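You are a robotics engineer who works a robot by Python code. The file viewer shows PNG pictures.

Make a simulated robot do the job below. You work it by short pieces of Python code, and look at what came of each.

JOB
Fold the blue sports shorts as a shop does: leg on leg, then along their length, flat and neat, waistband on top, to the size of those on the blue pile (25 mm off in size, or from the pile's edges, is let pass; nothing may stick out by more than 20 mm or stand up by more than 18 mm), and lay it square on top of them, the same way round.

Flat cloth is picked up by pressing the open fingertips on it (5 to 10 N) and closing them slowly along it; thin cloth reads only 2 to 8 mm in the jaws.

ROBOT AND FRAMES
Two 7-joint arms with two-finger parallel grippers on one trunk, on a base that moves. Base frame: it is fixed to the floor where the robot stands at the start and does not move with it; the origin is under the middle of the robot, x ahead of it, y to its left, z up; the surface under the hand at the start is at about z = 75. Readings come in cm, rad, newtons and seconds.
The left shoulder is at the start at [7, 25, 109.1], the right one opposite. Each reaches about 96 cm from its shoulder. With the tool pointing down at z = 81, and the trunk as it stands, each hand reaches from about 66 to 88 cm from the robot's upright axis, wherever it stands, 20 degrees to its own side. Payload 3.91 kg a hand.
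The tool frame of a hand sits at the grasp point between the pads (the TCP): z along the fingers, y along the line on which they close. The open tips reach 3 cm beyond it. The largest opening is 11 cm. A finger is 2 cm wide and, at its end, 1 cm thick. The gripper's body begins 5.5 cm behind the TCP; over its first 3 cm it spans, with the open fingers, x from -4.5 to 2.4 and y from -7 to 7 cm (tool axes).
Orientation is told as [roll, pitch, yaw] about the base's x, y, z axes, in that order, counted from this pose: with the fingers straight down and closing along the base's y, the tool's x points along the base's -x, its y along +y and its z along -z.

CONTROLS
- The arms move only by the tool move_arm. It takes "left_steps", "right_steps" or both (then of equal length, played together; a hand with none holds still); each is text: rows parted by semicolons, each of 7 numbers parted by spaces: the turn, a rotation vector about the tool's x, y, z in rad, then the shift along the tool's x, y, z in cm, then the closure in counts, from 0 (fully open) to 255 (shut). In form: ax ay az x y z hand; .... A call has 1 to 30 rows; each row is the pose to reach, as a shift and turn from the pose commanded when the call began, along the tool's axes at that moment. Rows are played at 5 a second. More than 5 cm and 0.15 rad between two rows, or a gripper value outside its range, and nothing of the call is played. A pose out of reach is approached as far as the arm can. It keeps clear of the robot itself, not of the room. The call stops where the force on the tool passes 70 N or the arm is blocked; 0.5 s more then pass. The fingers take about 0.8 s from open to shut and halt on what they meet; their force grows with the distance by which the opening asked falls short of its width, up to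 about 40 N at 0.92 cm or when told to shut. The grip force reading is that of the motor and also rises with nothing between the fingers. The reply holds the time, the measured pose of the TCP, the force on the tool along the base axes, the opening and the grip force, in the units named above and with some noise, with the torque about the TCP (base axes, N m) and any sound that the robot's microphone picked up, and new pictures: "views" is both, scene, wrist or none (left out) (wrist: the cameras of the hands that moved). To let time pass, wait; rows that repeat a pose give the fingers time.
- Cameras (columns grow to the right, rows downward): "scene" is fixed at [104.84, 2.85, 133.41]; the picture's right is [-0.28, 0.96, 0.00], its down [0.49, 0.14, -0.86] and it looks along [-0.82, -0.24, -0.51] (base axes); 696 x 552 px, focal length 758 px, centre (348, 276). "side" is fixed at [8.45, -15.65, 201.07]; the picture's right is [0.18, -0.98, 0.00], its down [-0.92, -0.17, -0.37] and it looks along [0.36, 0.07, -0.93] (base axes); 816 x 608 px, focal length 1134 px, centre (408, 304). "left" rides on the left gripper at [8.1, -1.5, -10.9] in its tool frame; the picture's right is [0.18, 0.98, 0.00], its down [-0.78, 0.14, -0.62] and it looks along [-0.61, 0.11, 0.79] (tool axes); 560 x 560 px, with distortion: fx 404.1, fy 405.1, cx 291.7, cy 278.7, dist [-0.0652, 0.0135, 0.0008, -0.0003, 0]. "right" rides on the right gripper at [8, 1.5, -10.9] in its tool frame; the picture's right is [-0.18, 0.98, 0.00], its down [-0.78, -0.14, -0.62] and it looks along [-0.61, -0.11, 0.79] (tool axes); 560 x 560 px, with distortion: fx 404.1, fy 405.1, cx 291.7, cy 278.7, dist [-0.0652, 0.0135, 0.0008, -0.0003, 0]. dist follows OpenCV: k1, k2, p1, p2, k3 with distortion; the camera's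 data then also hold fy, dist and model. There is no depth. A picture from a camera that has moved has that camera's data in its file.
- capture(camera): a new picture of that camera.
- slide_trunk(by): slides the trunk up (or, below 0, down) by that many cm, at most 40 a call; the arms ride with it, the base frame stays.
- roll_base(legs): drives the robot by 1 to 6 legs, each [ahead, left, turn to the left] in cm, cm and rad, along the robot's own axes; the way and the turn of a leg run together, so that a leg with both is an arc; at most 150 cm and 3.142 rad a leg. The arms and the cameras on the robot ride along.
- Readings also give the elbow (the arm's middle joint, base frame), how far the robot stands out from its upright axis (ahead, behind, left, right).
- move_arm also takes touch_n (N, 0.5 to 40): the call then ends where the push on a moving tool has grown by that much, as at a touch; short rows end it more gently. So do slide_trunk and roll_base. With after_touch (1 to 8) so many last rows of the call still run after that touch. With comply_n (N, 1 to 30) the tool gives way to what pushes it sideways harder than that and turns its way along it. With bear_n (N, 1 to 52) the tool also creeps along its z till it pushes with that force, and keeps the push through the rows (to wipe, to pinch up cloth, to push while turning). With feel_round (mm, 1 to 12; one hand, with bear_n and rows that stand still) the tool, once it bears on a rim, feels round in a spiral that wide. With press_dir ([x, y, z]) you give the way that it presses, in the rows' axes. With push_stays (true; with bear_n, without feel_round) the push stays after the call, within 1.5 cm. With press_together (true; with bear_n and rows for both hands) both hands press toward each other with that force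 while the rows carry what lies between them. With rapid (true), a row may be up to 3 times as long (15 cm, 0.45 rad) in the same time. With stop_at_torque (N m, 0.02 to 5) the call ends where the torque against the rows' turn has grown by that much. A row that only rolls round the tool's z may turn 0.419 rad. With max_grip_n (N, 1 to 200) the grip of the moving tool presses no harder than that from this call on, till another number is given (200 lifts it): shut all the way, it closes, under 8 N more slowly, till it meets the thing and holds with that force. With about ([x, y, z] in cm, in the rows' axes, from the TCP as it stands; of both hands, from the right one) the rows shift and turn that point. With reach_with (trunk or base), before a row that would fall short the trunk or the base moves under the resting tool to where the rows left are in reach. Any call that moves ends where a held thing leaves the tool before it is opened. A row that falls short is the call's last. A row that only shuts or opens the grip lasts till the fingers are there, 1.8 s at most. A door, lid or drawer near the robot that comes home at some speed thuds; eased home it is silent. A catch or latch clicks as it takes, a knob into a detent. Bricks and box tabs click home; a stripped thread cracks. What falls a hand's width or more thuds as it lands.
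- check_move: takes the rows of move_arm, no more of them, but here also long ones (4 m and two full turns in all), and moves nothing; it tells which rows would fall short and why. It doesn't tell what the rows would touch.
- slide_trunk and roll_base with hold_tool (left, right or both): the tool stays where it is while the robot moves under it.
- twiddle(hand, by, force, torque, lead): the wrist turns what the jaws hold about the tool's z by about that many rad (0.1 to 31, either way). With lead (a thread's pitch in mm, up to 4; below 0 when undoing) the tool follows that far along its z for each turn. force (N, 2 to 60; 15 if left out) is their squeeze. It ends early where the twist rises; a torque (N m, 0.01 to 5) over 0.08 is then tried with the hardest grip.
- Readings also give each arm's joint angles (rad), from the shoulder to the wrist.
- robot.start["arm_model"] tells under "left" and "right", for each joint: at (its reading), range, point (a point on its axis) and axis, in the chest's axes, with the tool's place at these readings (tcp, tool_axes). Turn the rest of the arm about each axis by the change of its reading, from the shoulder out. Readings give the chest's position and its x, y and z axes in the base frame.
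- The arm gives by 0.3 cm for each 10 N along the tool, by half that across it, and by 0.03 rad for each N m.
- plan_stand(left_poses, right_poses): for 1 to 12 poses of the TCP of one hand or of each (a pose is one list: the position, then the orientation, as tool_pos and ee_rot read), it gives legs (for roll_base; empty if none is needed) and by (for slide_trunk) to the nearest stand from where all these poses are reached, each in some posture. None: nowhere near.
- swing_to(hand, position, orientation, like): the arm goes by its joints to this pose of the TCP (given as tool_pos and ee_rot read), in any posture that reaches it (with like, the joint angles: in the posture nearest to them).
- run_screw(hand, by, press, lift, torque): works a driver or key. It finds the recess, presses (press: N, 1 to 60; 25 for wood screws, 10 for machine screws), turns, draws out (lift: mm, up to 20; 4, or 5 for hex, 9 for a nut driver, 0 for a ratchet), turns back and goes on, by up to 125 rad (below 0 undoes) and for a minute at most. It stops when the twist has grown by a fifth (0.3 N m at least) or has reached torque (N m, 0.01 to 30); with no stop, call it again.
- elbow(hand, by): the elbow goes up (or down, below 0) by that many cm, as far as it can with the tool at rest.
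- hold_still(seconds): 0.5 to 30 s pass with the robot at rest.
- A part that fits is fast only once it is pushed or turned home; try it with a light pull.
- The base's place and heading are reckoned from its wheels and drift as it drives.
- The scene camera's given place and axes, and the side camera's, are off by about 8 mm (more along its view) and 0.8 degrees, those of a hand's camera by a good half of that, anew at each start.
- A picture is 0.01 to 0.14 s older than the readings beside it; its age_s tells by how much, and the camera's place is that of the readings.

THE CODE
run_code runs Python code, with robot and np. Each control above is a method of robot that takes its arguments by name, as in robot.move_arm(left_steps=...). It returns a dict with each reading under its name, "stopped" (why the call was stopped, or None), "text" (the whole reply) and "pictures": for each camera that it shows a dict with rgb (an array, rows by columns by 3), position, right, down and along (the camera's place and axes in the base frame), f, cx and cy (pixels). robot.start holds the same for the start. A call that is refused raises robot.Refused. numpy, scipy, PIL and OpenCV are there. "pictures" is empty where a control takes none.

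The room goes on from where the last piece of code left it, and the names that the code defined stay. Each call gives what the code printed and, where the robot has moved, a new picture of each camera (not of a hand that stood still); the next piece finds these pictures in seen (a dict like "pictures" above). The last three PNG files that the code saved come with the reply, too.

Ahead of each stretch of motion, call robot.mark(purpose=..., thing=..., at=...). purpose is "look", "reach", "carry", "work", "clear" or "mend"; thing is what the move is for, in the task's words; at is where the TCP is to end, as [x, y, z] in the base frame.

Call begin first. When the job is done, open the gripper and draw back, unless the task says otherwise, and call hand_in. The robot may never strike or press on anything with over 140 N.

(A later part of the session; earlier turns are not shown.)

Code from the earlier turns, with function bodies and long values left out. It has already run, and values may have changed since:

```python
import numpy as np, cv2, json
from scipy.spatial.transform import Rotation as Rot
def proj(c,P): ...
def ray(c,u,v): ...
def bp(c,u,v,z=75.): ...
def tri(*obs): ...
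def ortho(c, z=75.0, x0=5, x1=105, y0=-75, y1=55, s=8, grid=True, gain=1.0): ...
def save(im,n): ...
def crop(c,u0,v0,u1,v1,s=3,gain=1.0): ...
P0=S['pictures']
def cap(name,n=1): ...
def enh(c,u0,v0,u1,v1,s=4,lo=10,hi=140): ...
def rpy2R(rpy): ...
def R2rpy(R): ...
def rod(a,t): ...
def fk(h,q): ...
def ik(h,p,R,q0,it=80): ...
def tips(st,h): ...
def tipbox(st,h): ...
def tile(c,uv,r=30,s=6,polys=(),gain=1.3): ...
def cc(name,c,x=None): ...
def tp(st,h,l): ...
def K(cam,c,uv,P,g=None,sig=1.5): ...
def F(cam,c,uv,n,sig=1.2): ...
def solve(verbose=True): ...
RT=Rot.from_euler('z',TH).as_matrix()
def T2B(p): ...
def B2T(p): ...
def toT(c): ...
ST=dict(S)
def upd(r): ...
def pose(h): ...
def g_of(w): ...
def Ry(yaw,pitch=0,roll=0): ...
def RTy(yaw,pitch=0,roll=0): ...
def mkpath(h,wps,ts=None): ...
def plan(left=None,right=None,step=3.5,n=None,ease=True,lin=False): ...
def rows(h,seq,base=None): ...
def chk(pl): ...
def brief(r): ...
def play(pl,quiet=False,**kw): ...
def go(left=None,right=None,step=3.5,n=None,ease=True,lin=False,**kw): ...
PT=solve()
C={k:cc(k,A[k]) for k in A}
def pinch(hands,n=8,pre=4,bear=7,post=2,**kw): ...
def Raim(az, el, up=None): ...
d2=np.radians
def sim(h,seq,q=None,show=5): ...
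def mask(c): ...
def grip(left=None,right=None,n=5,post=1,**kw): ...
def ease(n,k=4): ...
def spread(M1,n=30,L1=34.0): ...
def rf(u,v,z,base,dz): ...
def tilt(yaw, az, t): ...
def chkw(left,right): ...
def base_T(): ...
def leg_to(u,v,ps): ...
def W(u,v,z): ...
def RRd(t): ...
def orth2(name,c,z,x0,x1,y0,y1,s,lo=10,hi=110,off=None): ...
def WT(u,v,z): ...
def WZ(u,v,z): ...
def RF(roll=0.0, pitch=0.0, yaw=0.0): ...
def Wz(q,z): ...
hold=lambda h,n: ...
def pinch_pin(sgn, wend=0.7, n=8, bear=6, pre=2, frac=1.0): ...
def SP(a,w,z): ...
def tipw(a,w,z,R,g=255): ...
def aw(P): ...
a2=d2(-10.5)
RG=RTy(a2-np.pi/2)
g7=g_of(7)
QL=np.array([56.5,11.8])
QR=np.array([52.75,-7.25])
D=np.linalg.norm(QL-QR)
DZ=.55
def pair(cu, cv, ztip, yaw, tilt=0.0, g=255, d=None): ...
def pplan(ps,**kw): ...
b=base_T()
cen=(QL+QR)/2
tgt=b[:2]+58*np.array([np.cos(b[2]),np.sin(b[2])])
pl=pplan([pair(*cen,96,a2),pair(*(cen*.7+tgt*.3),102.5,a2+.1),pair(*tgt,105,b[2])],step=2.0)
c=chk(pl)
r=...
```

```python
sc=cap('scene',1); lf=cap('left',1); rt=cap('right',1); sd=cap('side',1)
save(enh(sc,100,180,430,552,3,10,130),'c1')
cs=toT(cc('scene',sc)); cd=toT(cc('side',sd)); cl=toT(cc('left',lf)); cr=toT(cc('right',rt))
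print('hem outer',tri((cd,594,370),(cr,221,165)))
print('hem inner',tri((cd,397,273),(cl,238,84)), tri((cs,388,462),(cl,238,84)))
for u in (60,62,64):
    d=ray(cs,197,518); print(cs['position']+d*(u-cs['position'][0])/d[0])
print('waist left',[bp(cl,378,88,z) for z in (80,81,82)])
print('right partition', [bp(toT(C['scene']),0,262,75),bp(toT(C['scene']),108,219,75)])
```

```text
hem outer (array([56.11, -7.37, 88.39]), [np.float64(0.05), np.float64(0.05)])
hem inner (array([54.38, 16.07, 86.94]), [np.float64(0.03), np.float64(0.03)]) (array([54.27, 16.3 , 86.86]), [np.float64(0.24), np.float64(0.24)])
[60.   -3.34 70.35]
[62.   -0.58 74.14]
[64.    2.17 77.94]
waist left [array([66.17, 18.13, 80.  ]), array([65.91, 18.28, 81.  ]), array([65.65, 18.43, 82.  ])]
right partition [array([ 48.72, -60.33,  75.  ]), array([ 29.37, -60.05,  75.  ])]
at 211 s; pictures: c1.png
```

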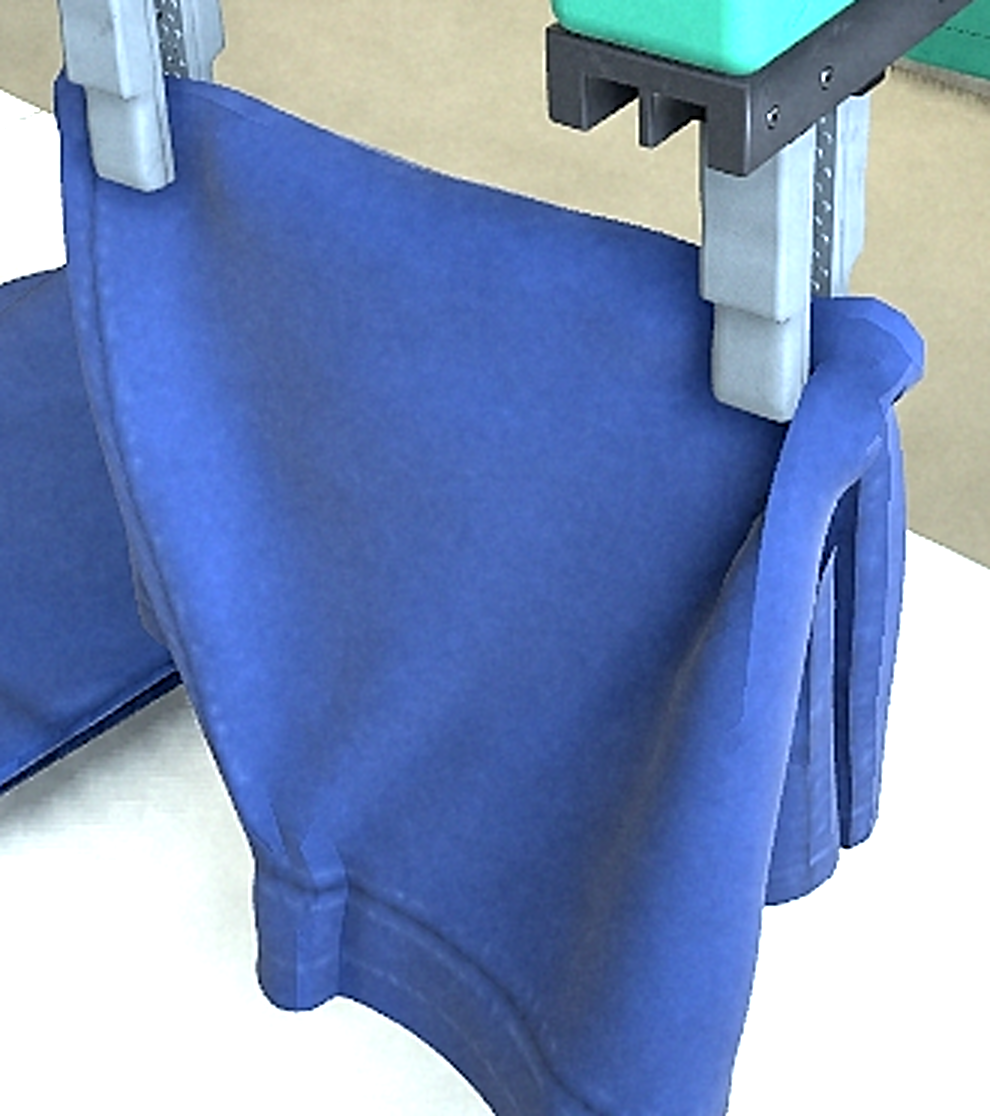

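```python
c25=dict(P0['right']); c25['position']=c25['position']+np.array([.08,-.07,23]); c25=toT(cc('right',c25))
print('partition foot',[bp(c25,u,v,75) for u,v in ((22,0),(38,130),(58,262))])
Pf=bp(c25,58,262,75)
for z in (95,105,115,125): print(z,proj(c25,[Pf[0],Pf[1],z]),proj(c25,[52,Pf[1],z]))
print('hatch check',bp(c25,390,253,75))
print(B2T(ST['right_elbow']),B2T(ST['left_elbow']),ST['right_joint angles'],ST['stands out'])
# arm paths for the lay-down, in the robot's own frame
def emu(base):
    q={h:np.array(ST[h+'_joint angles']) for h in ('left','right')}
    Rb=Rot.from_euler('z',base[2]).as_matrix(); o=np.array([base[0]+.4,base[1],ST['chest position'][2]])
    for u,hh,t in ((56,27,0),(62,27,0),(71,25,0),(66,20,.15),(61,16.8,.3),(56,15.2,.42),(50,13,.55),(45,9.8,.7),(40.3,2.2,.87)):
        pr=pair(u,-27.2,77.3+hh,0.017,t); s=''
        for h,(p,R,g) in zip(('left','right'),pr):
            q[h],ok=ik(h,Rb.T@(B2T(p)-o),Rb.T@RT.T@R,q[h]); pts=fk(h,q[h])[2]@Rb.T+o
            s+=' %s %s elbow %s wrist %s'%(h[0],ok,np.round(pts[3]),np.round(pts[5]))
        print(u,s)
emu((-6,-27.2,0)); emu((-6,-20,-.0))
```

```text
partition foot [array([ 56.92, -61.29,  75.  ]), array([ 76.24, -61.55,  75.  ]), array([104.77, -61.61,  75.  ])]
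95 [  7.37 329.74] [-99.23 -44.86]
105 [-26.46 375.76] [-204.17  -50.68]
115 [-68.92 434.03] [-423.74  -79.47]
125 [-124.85  510.51] [-1657.3  -379.2]
hatch check [87.37  6.1  75.  ]
[ 49.19 -37.62 123.5 ] [ 37.03  45.99 121.9 ] [1.951, 0.485, -1.644, 1.634, -1.232, 1.656, -0.417] [64.0, 29.0, 50.0, 49.0]
56  l True elbow [ 36.  13. 121.] wrist [ 56. -17. 127.] r True elbow [ 36. -68. 122.] wrist [ 56. -37. 126.]
62  l True elbow [ 38.  10. 121.] wrist [ 62. -17. 127.] r True elbow [ 37. -64. 122.] wrist [ 62. -37. 126.]
71  l True elbow [ 40.   2. 119.] wrist [ 71. -17. 125.] r True elbow [ 40. -56. 120.] wrist [ 71. -37. 124.]
66  l True elbow [ 38.  10. 118.] wrist [ 63. -18. 120.] r True elbow [ 38. -65. 119.] wrist [ 63. -37. 119.]
61  l True elbow [ 37.  15. 118.] wrist [ 54. -18. 116.] r True elbow [ 36. -69. 119.] wrist [ 55. -37. 115.]
56  l True elbow [ 35.  17. 118.] wrist [ 47. -18. 113.] r True elbow [ 35. -71. 119.] wrist [ 47. -37. 113.]
50  l True elbow [ 35.  18. 117.] wrist [ 38. -18. 110.] r True elbow [ 34. -73. 119.] wrist [ 39. -37. 109.]
45  l True elbow [ 36.  17. 116.] wrist [ 31. -18. 104.] r True elbow [ 35. -71. 117.] wrist [ 31. -37. 104.]
40.3  l True elbow [ 38.  13. 108.] wrist [ 23. -18.  94.] r True elbow [ 38. -67. 110.] wrist [ 24. -37.  94.]
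56  l True elbow [ 38.  15. 122.] wrist [ 56. -17. 127.] r True elbow [ 33. -66. 122.] wrist [ 56. -37. 126.]
62  l True elbow [ 39.  11. 121.] wrist [ 62. -17. 127.] r True elbow [ 35. -62. 121.] wrist [ 62. -37. 126.]
71  l True elbow [ 40.   2. 119.] wrist [ 71. -17. 125.] r True elbow [ 39. -54. 120.] wrist [ 71. -37. 124.]
66  l True elbow [ 40.  12. 118.] wrist [ 63. -18. 120.] r True elbow [ 36. -63. 118.] wrist [ 63. -37. 119.]
61  l True elbow [ 39.  16. 118.] wrist [ 54. -18. 116.] r True elbow [ 33. -67. 118.] wrist [ 55. -37. 115.]
56  l True elbow [ 38.  18. 119.] wrist [ 47. -18. 113.] r True elbow [ 31. -70. 118.] wrist [ 47. -37. 113.]
50  l True elbow [ 38.  18. 120.] wrist [ 38. -18. 110.] r True elbow [ 30. -72. 117.] wrist [ 39. -37. 109.]
45  l True elbow [ 39.  16. 118.] wrist [ 31. -18. 104.] r True elbow [ 30. -73. 114.] wrist [ 31. -37. 104.]
40.3  l True elbow [ 41.  10. 112.] wrist [ 23. -18.  94.] r False elbow [ 37. -61. 119.] wrist [ 24. -36.  94.]
at 211 s; pictures: none, as the robot has not moved
```

```python
leg=leg_to(-6,-27.5,d2(.8)); print(leg)
robot.mark(purpose='carry',thing='folded blue sports shorts, onto the blue pile',at=list(np.round(W(38,-37.3,81.5),1)))
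r=upd(robot.roll_base(legs=[leg])); brief(r); print(base_T())
rt=cap('right',1); lf=cap('left',1); sd=cap('side',2); sc=cap('scene',2)
```

```text
[-10.7, -25.03, -0.1325]
t=213.3 stopped=None
 l T[ 52.3 -16.5 108.4] B[ 41.5 -35.8 108.4] rpy[-0.01 -0.   -1.97] F[0.0, -0.2, -1.2] w=0.82 gf=29.4
 r T[ 52.3 -35.8 107.9] B[ 33.9 -53.5 107.9] rpy[-0.   -0.01 -1.97] F[0.9, 0.3, -2.0] w=0.76 gf=26.1
[ -6.01 -27.72   0.01]
at 216 s; pictures: scene, right, left, side
```

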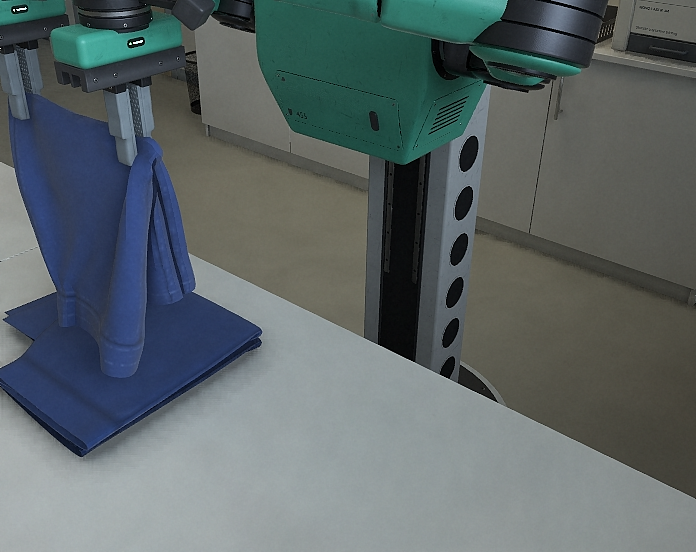

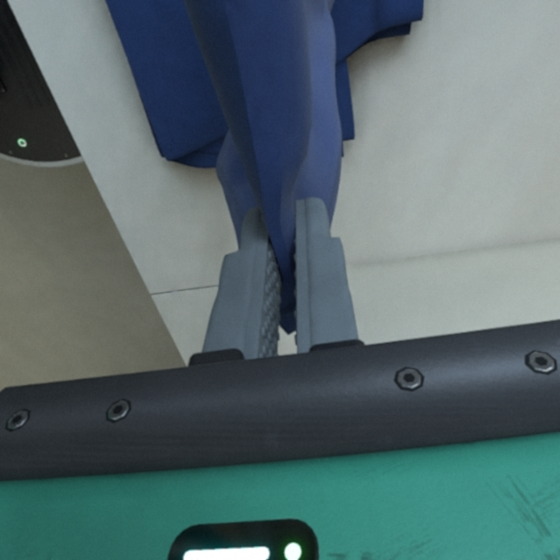

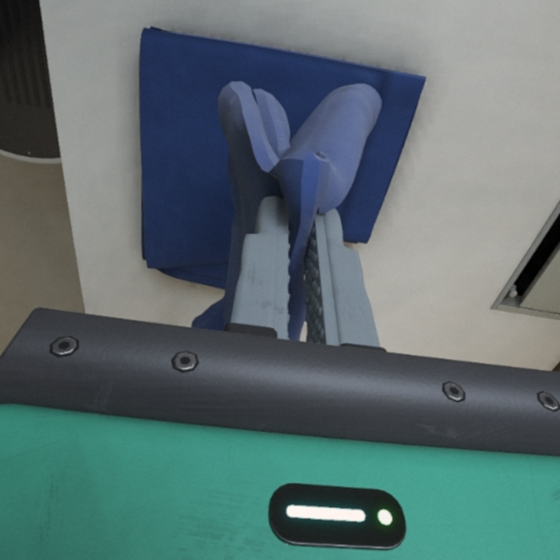

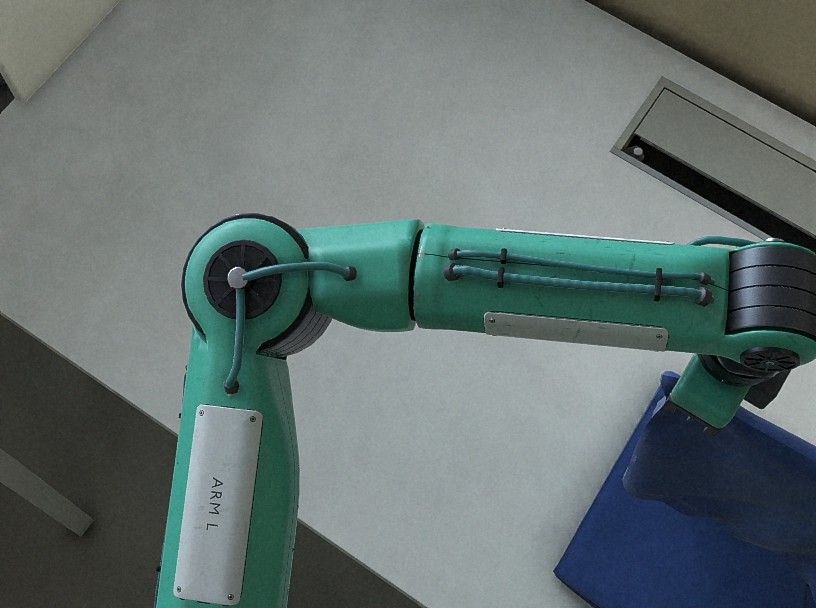

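```python
cl=toT(cc('left',lf)); cr=toT(cc('right',rt)); cs=toT(cc('scene',sc)); cd=toT(cc('side',sd))
print('true',{k:B2T(PT[k]) for k in ('pFL','pNL','pH1')})
print('L FL',bp(cl,426,77,77.4),'NL',bp(cl,143,30,77.7),'NR',bp(cl,148,267,77.7),'FR',bp(cl,368,242,77.4))
print('R NR',bp(cr,165,159,77.2),'H1',bp(cr,355,138,76.5),'FR',bp(cr,423,19,76.9))
print('FR tri',tri((cl,368,242),(cr,423,19)))
save(np.hstack([orth2('left',lf,77.6,30,72,-50,-5,14,10,140),orth2('right',rt,77.1,30,72,-50,-5,14,10,140)]),'c1')
ts=[]
for h in ('left','right'):
    ts+=[tile(cc('scene',sc),proj(cc('scene',sc),t),polys=[b],s=6) for t,b in zip(tips(ST,h),tipbox(ST,h))]
save(np.hstack(ts),'c2')
print('waist left',tri((cs,125,377),(cl,375,90)),'hem inner',tri((cs,190,288),(cl,235,84)),'hem outer',bp(cl,193,324,88.4))
```

```text
true {'pFL': array([ 64.88, -14.11,  77.14]), 'pNL': array([ 38.3 , -14.68,  77.62]), 'pH1': array([ 57.77, -43.03,  76.9 ])}
L FL [ 64.53 -14.57  77.4 ] NL [ 37.96 -15.48  77.7 ] NR [ 37.86 -42.47  77.7 ] FR [ 64.56 -33.73  77.4 ]
R NR [ 37.73 -42.48  77.2 ] H1 [ 57.82 -44.05  76.5 ] FR [ 64.65 -34.14  76.9 ]
FR tri (array([ 64.76, -34.17,  76.66]), [np.float64(0.05), np.float64(0.05)])
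waist left (array([ 58.65, -15.5 ,  82.23]), [np.float64(0.41), np.float64(0.41)]) hem inner (array([ 47.63, -16.3 ,  87.84]), [np.float64(0.05), np.float64(0.05)]) hem outer [ 45.66 -40.62  88.4 ]
at 216 s; pictures: c1.png, c2.png
```

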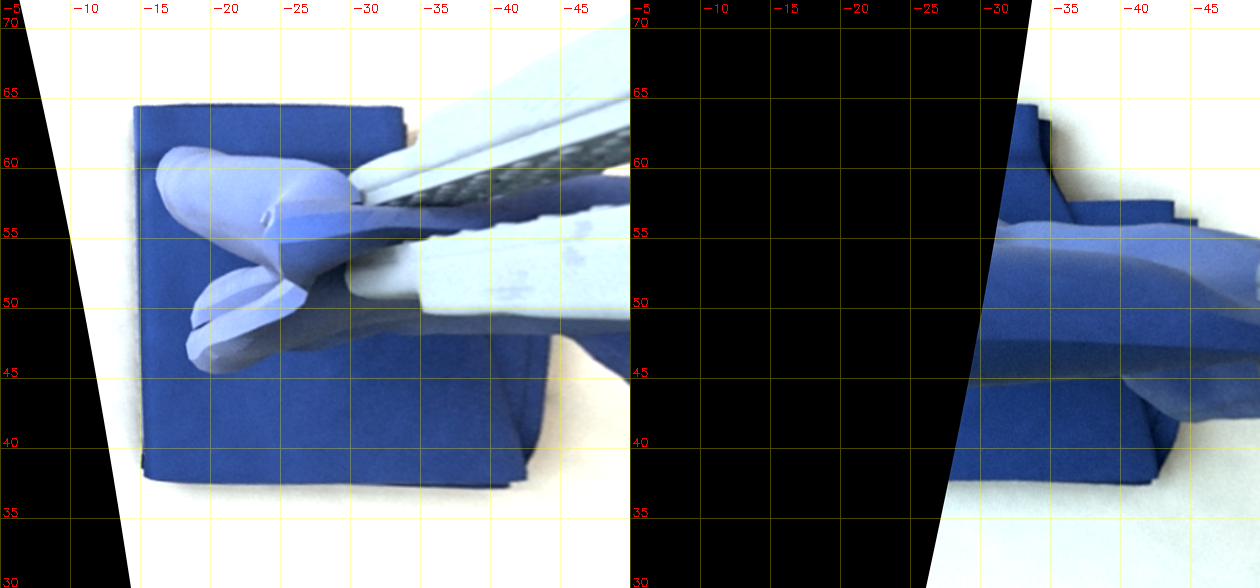

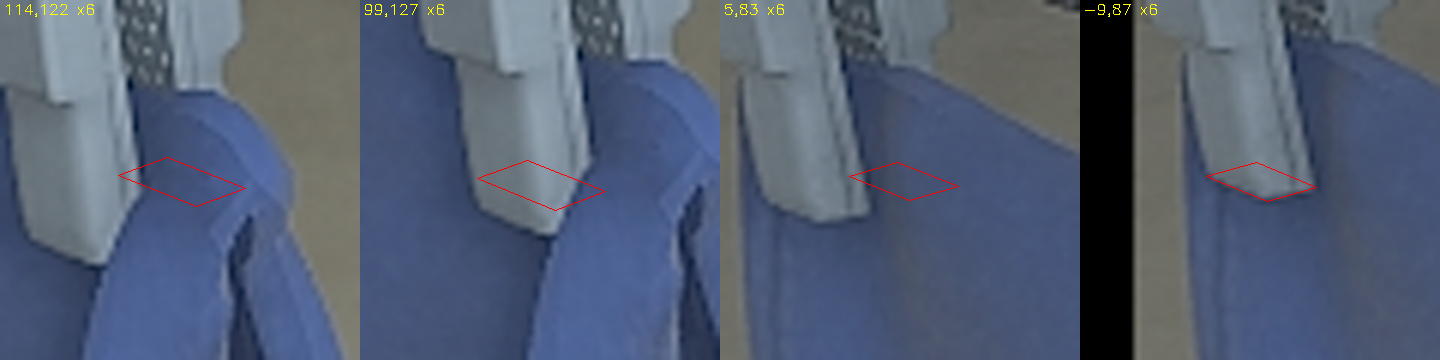

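```python
YP=d2(1.2); ZP0=77.2
def pp(u,hh,t,g=255,dv=0): return pair(u,-28.1+dv+(u-40.3)*np.tan(YP),ZP0+hh,YP,t,g)
p1=[pp(62,27.5,0),pp(71,25.5,0)]
p2=[pp(66.5,20.3,.12),pp(61,16.9,.3),pp(56,15.2,.42)]
p3=[pp(50,13,.55),pp(45,9.8,.7),pp(41.9,6,.8),pp(40.3,2.4,.87)]
c=chk(pplan(p1+p2+p3,n=30))
if 'every row' in c['text']:
    r=play(pplan(p1,step=2.4),quiet=True)
    r=play(pplan(p2,step=1.5)); print(B2T(ST['right_elbow']))
```

```text
every row is in reach
t=223.6 stopped=None
 l T[ 54.6 -18.   95.6] B[ 43.  -38.1  95.6] rpy[ 0.42  0.   -1.96] F[-0.6, -1.5, -1.0] w=0.80 gf=28.9
 r T[ 54.9 -37.6  95.2] B[ 35.6 -56.3  95.2] rpy[ 0.42  0.   -1.95] F[1.1, 0.8, -1.3] w=0.74 gf=26.0
left joints allow a turn about the tool's z of: [2.793, -3.491] | right joints allow a turn about the tool's z of: [3.316, -2.793]
[ 35.01 -72.46 118.5 ]
at 224 s; pictures: scene, right, left, side
```

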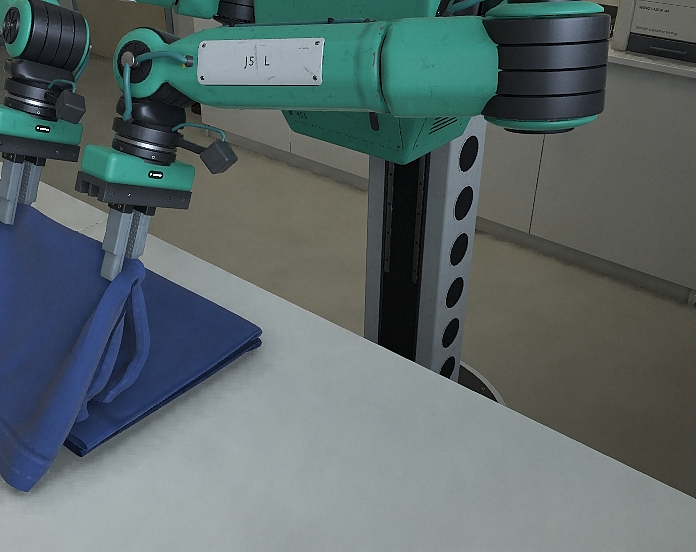

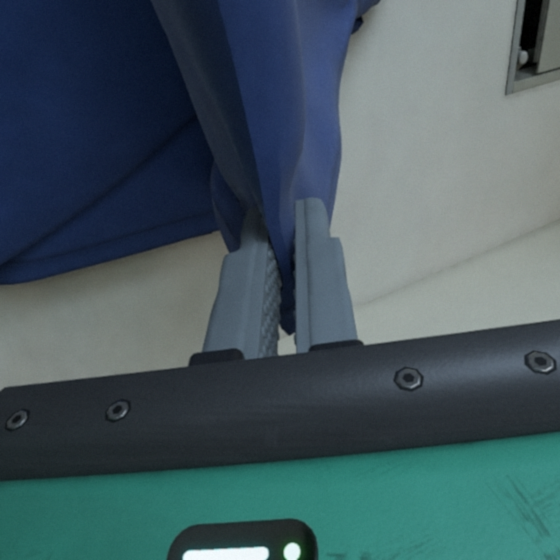

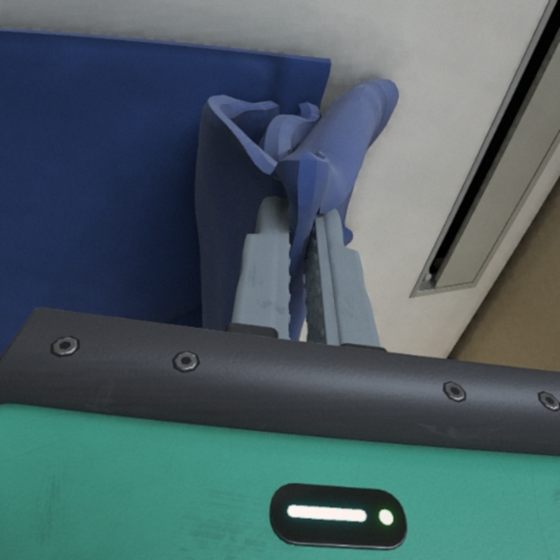

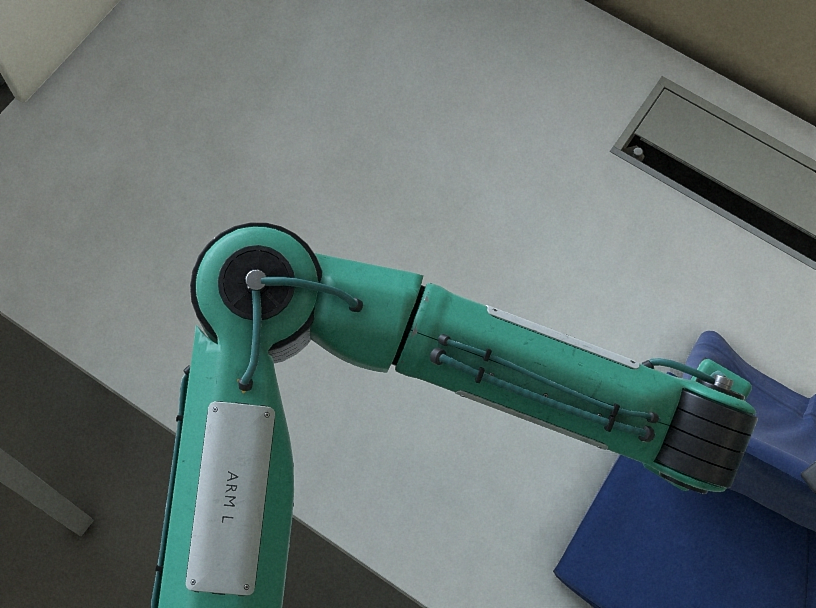

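```python
r=play(pplan([pp(50,13,.55),pp(45,9.8,.7),pp(42,6,.8)],step=1.4))
sc=cap('scene',3); save(enh(sc,0,200,300,500,3,10,130),'c1')
```

```text
t=227.5 stopped=None
 l T[ 39.6 -18.4  85.9] B[ 29.1 -32.5  85.9] rpy[ 0.8  -0.   -1.96] F[0.1, -0.4, -0.7] w=0.79 gf=27.5
 r T[ 40.  -37.8  85.3] B[ 21.8 -50.5  85.3] rpy[ 0.8   0.   -1.95] F[1.4, -0.5, -0.9] w=0.73 gf=25.0
left joints allow a turn about the tool's z of: [4.189, -4.189] | right joints allow a turn about the tool's z of: [2.967, -4.014]
at 228 s; pictures: scene, right, left, side, c1.png
```

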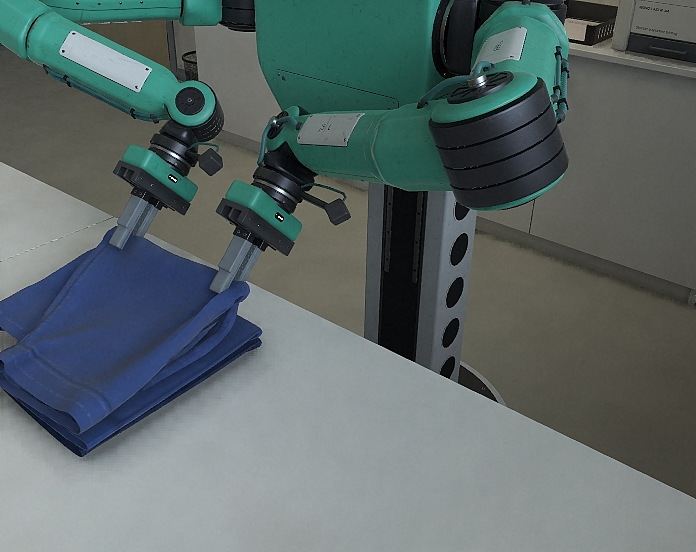

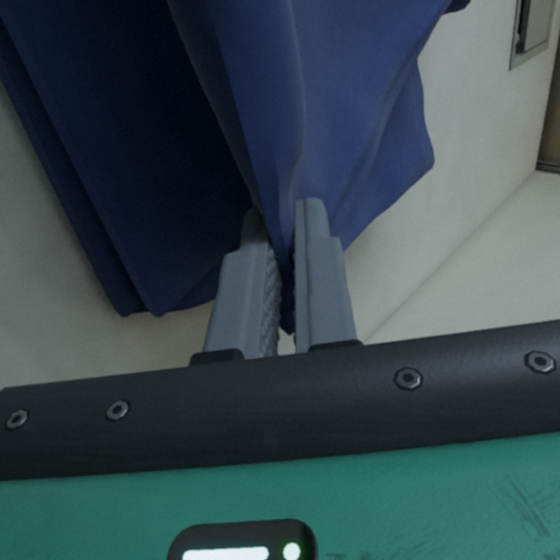

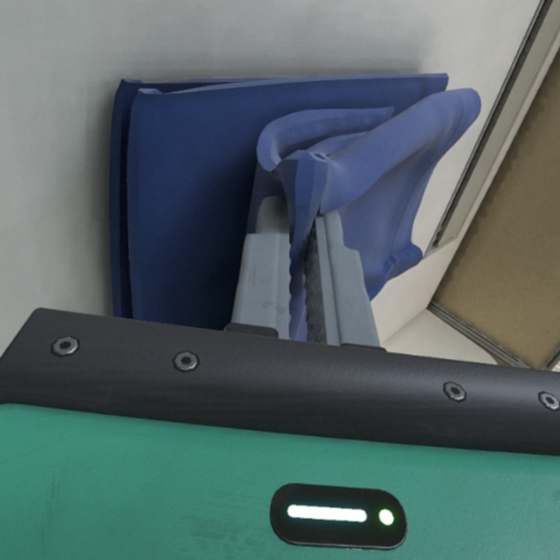

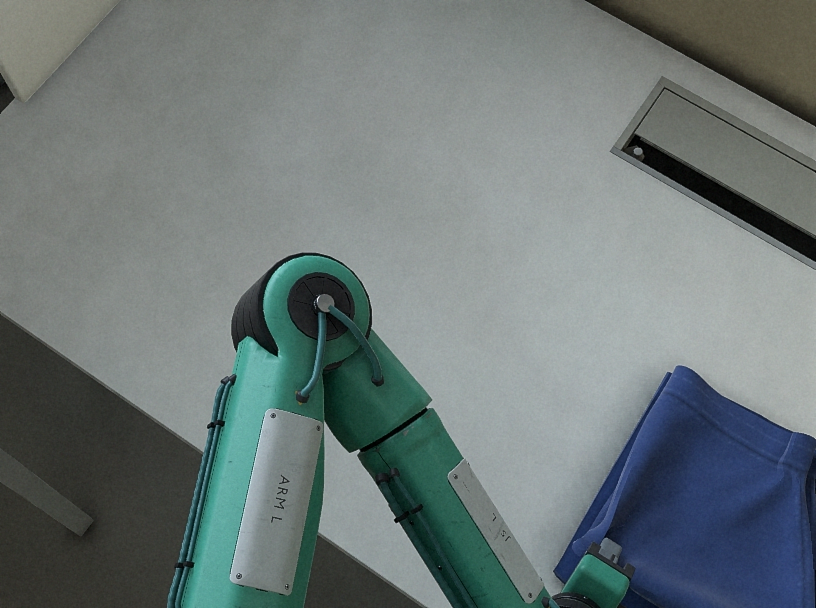

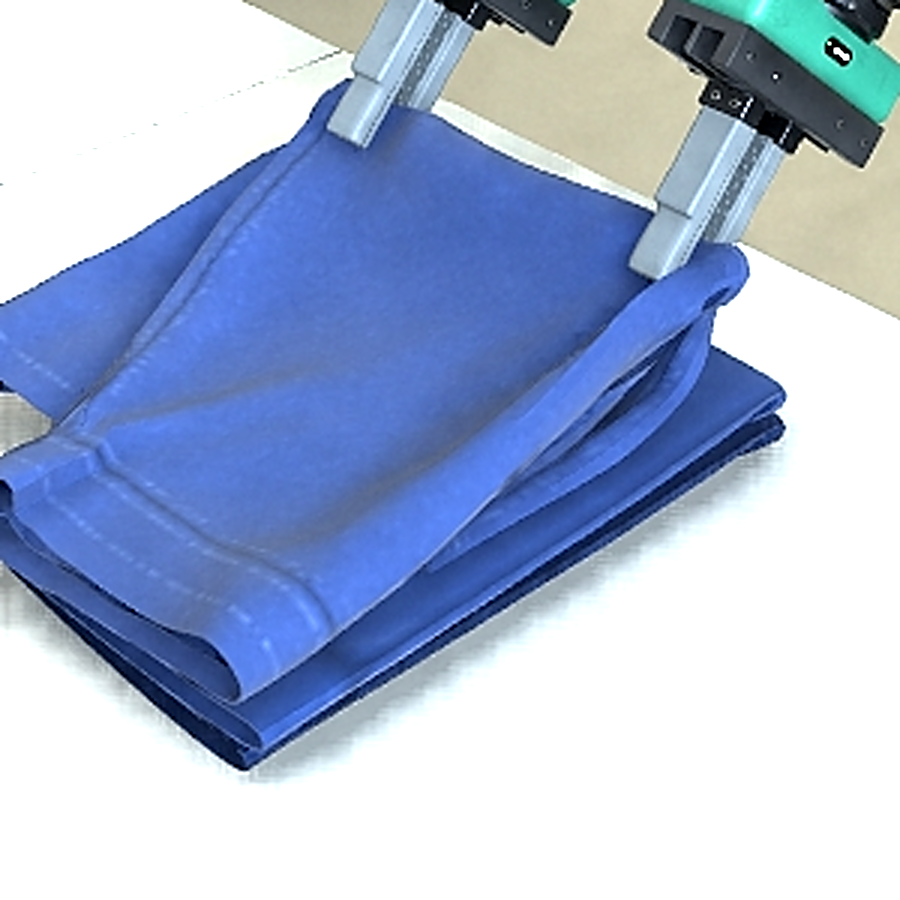

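```python
lf=cap('left',3); rt=cap('right',3); sd=cap('side',4)
cl=toT(cc('left',lf)); cr=toT(cc('right',rt)); cs=toT(cc('scene',sc)); cd=toT(cc('side',sd))
print('waist left',tri((cs,80.5,432),(cd,678,367)))
print('waist left top',tri((cs,72,414),(cd,684,366)))
print('bulb',tri((cs,3,360),(cd,803,433)))
print('hem outer',[bp(cr,434,165,z) for z in (77,77.5,78)],'pile H1',bp(cr,434,165,76.5))
print('hem inner',tri((cs,146,388),(cl,393,108)))
print('pile NL told',bp(cl,138,90,77.6),'FL',bp(cl,447,73,77.3),'NR',bp(cr,160,316,77.0))
save(orth2('side',sd,79,33,72,-42,-8,22,10,130),'c1')
save(np.hstack([enh(lf,80,40,520,340,2,10,150),enh(rt,80,0,520,300,2,10,150)]),'c2')
```

```text
waist left (array([ 64.99, -14.7 ,  79.27]), [np.float64(0.17), np.float64(0.17)])
waist left top (array([ 64.87, -15.32,  81.22]), [np.float64(0.11), np.float64(0.11)])
bulb (array([ 64.87, -29.42,  81.24]), [np.float64(0.36), np.float64(0.36)])
hem outer [array([ 65.49, -45.92,  77.  ]), array([ 64.54, -45.45,  77.5 ]), array([ 63.6 , -44.98,  78.  ])] pile H1 [ 66.43 -46.38  76.5 ]
hem inner (array([ 55.64, -16.07,  78.64]), [np.float64(0.24), np.float64(0.24)])
pile NL told [ 38.5  -15.12  77.6 ] FL [ 65.5  -14.32  77.3 ] NR [ 38.25 -42.85  77.  ]
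at 228 s; pictures: c1.png, c2.png
```

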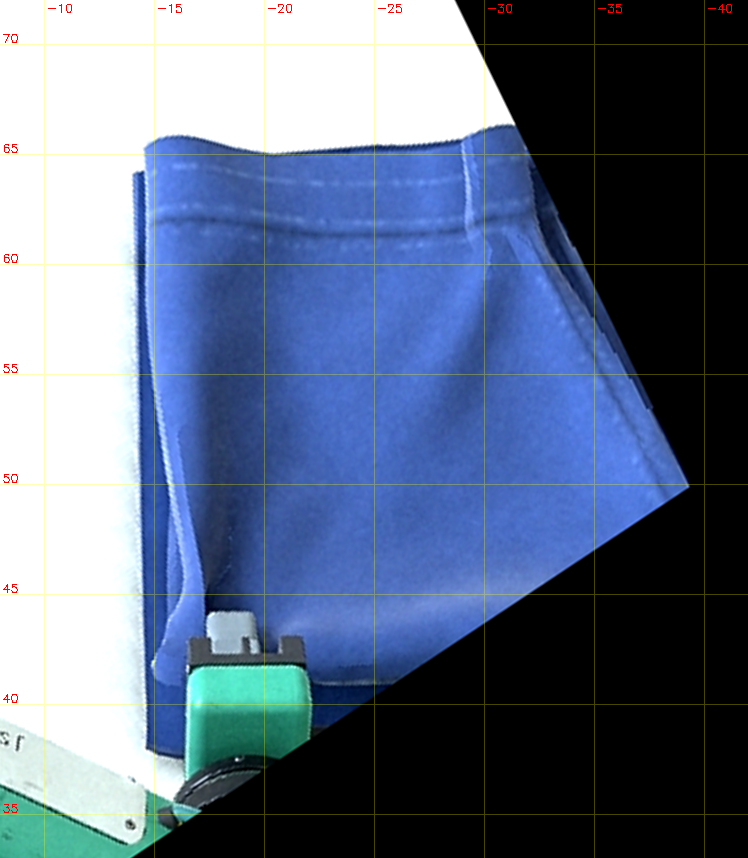

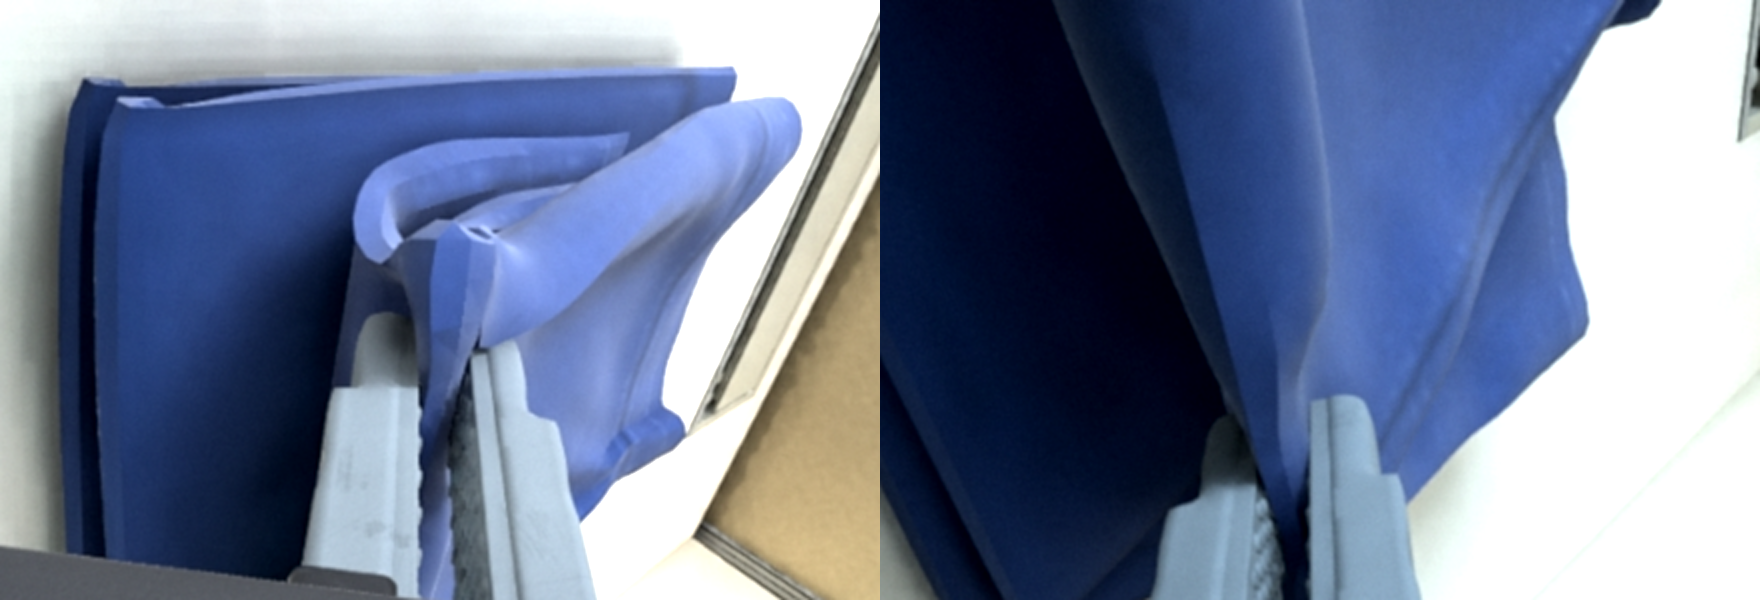

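```python
for z in (77.5,78.5,79.5,80.5):
    print(z,'hem edge',bp(cs,0,327,z),bp(cs,17,338,z),'outer edge',bp(cs,0,301,z),bp(cs,60,268,z),'R corner',bp(cr,434,165,z),bp(cr,421,70,z))
print('R cam',cr['position'],'pile NR by scene',bp(cs,131,262,77.6))
save(enh(sc,0,220,140,380,6,10,130),'c1')
```

```text
77.5 hem edge [ 59.27 -40.74  77.5 ] [ 59.16 -36.94  77.5 ] outer edge [ 56.08 -46.34  77.5 ] [ 45.95 -47.9   77.5 ] R corner [ 64.54 -45.45  77.5 ] [ 62.15 -37.23  77.5 ]
78.5 hem edge [ 59.87 -39.26  78.5 ] [ 59.77 -35.52  78.5 ] outer edge [ 56.75 -44.76  78.5 ] [ 46.79 -46.3   78.5 ] R corner [ 62.65 -44.51  78.5 ] [ 60.4 -36.8  78.5]
79.5 hem edge [ 60.48 -37.78  79.5 ] [ 60.38 -34.11  79.5 ] outer edge [ 57.41 -43.18  79.5 ] [ 47.64 -44.69  79.5 ] R corner [ 60.76 -43.58  79.5 ] [ 58.66 -36.37  79.5 ]
80.5 hem edge [ 61.09 -36.29  80.5 ] [ 60.99 -32.7   80.5 ] outer edge [ 58.07 -41.6   80.5 ] [ 48.48 -43.08  80.5 ] R corner [ 58.87 -42.64  80.5 ] [ 56.92 -35.94  80.5 ]
R cam [ 33.85 -30.27  93.73] pile NR by scene [ 38.35 -41.47  77.6 ]
at 228 s; pictures: c1.png
```

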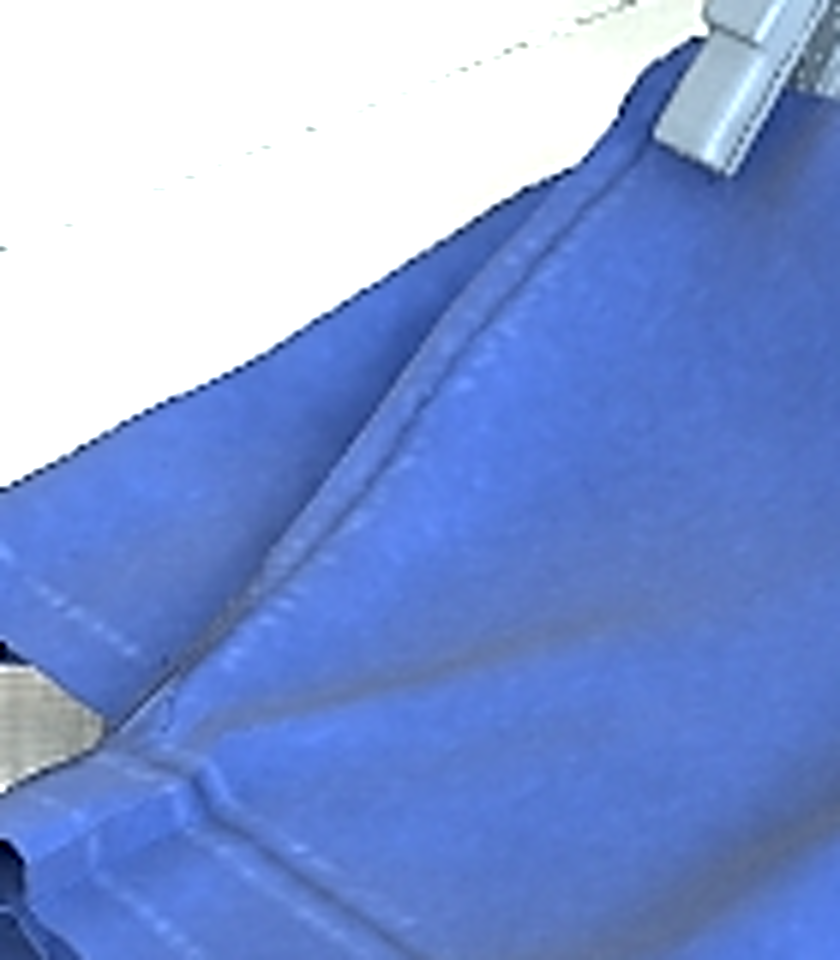

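```python
r=play(pplan([pp(40.7,3.8,.85,dv=.1),pp(40.2,2.3,.87,dv=.2)],step=1.2),views='scene')
save(enh(r['pictures']['scene'],0,200,300,500,3,10,130),'c1')
robot.mark(purpose='clear',thing='folded blue sports shorts',at=list(np.round(W(33,-37.8,88),1)))
pl=pplan([pp(40.45,2.55,.87,g_of(2),.2),pp(40.7,2.9,.87,g_of(3.2),.2),pp(38.2,3.7,.87,g_of(3.2),.2),pp(35.8,5.0,.82,g_of(3.4),.2),pp(35,10,.55,g_of(3.4),.2)],n=15,ease=False)
c=chk(pl)
if 'every row' in c['text']: r=play(pl)
sc=cap('scene',6); save(enh(sc,0,200,300,500,3,10,130),'c2')
```

```text
t=229.1 stopped=None
 l T[ 37.7 -18.3  82. ] B[ 27.4 -31.7  82. ] rpy[ 0.87 -0.   -1.96] F[0.6, -1.5, 1.0] w=0.79 gf=28.4
 r T[ 38.1 -37.7  81.4] B[ 20.1 -49.7  81.4] rpy[ 0.87  0.   -1.96] F[1.4, -0.6, 0.6] w=0.73 gf=25.2
left joints allow a turn about the tool's z of: [4.189, -4.363] | right joints allow a turn about the tool's z of: [2.443, -4.014]
left hand would fall short: row 7, 8, 9, 10, 11, 12, 13 (row 7: joint 4 at its end (1 is at the shoulder); short by 0.6 cm and 0.017 rad; another posture of the arm reaches the last pose; with reach_with the robot looks for a place from which the rows are in reach)
right hand would fall short: row 6, 7, 8, 9, 10, 11, 12, 13, 14, 15 (row 6: joint 4 at its end (1 is at the shoulder); short by 1.0 cm and 0.017 rad; the last pose is in reach with the trunk moved by 5.0 cm; with reach_with the robot looks for a place from which the rows are in reach)
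at 229 s; pictures: scene, right, left, side, c1.png, c2.png
```

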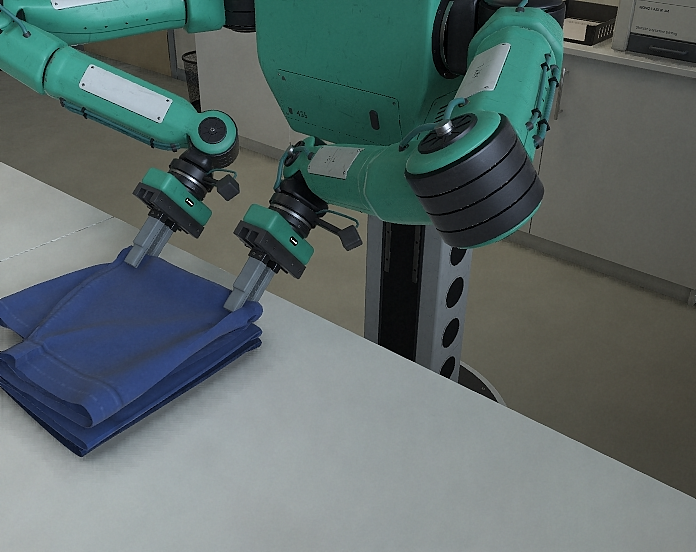

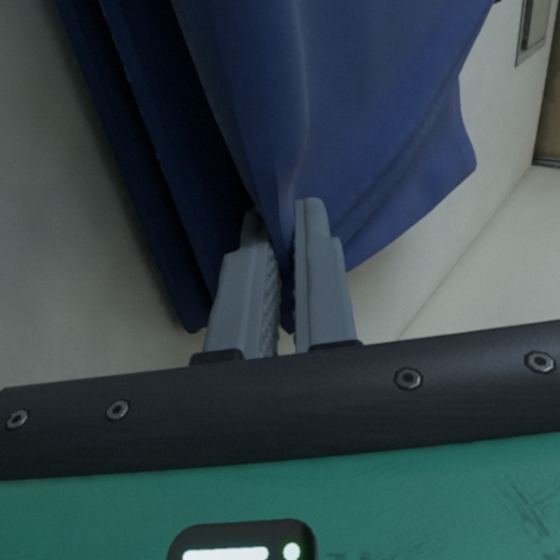

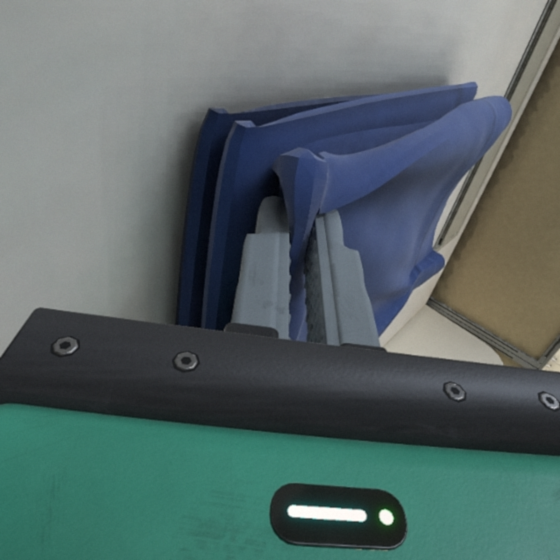

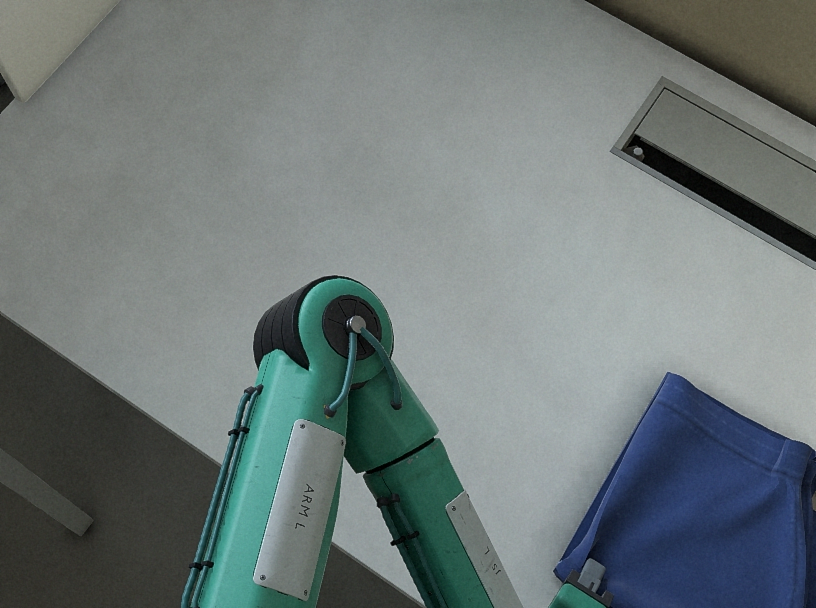

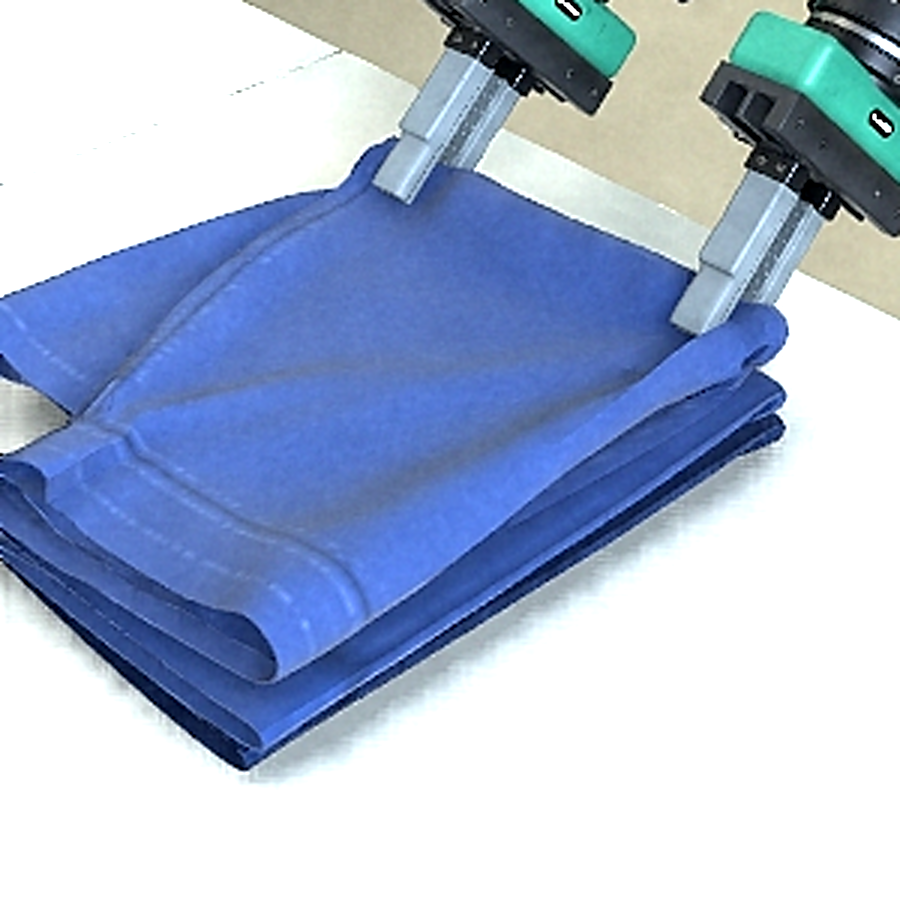

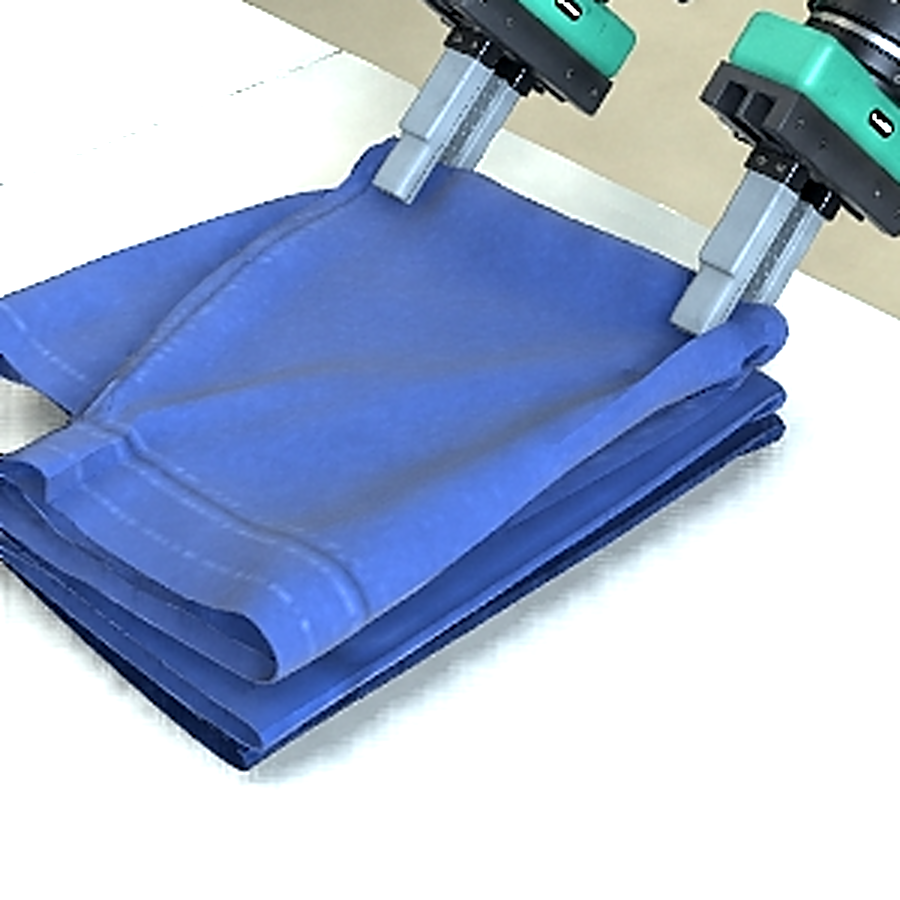

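```python
pl=pplan([pp(40.45,2.55,.87,g_of(2),.2),pp(40.7,3.0,.87,g_of(3.3),.2)],n=5,ease=False)
c=chk(pl)
if 'every row' in c['text']:
    r=play(pl,views='scene'); save(enh(r['pictures']['scene'],0,200,300,500,3,10,130),'c1')
    r=upd(robot.roll_base(legs=[[-6,0,0]],touch_n=8)); brief(r); print(base_T())
sc=cap('scene',6); save(enh(sc,0,200,300,500,3,10,130),'c2')
```

```text
every row is in reach
t=231.2 stopped=None
 l T[ 38.3 -18.2  82.6] B[ 28.  -31.8  82.6] rpy[ 0.87  0.   -1.96] F[-0.9, -0.2, 0.2] w=3.30 gf=0.1
 r T[ 38.7 -37.6  82. ] B[ 20.7 -49.9  82. ] rpy[ 0.87  0.   -1.96] F[0.5, -0.8, -0.2] w=3.34 gf=0.3
left joints allow a turn about the tool's z of: [4.189, -4.363] | right joints allow a turn about the tool's z of: [2.618, -4.014]
t=233.1 stopped=None
 l T[ 32.4 -18.1  82.5] B[ 22.6 -29.4  82.5] rpy[ 0.87  0.   -1.96] F[0.4, 0.1, -0.3] w=3.30 gf=0.0
 r T[ 32.9 -37.5  82. ] B[ 15.4 -47.5  82. ] rpy[ 0.87  0.   -1.95] F[1.0, -1.0, -0.4] w=3.34 gf=0.0
[-11.74 -27.85   0.01]
at 233 s; pictures: scene, right, left, side, c1.png, c2.png
```

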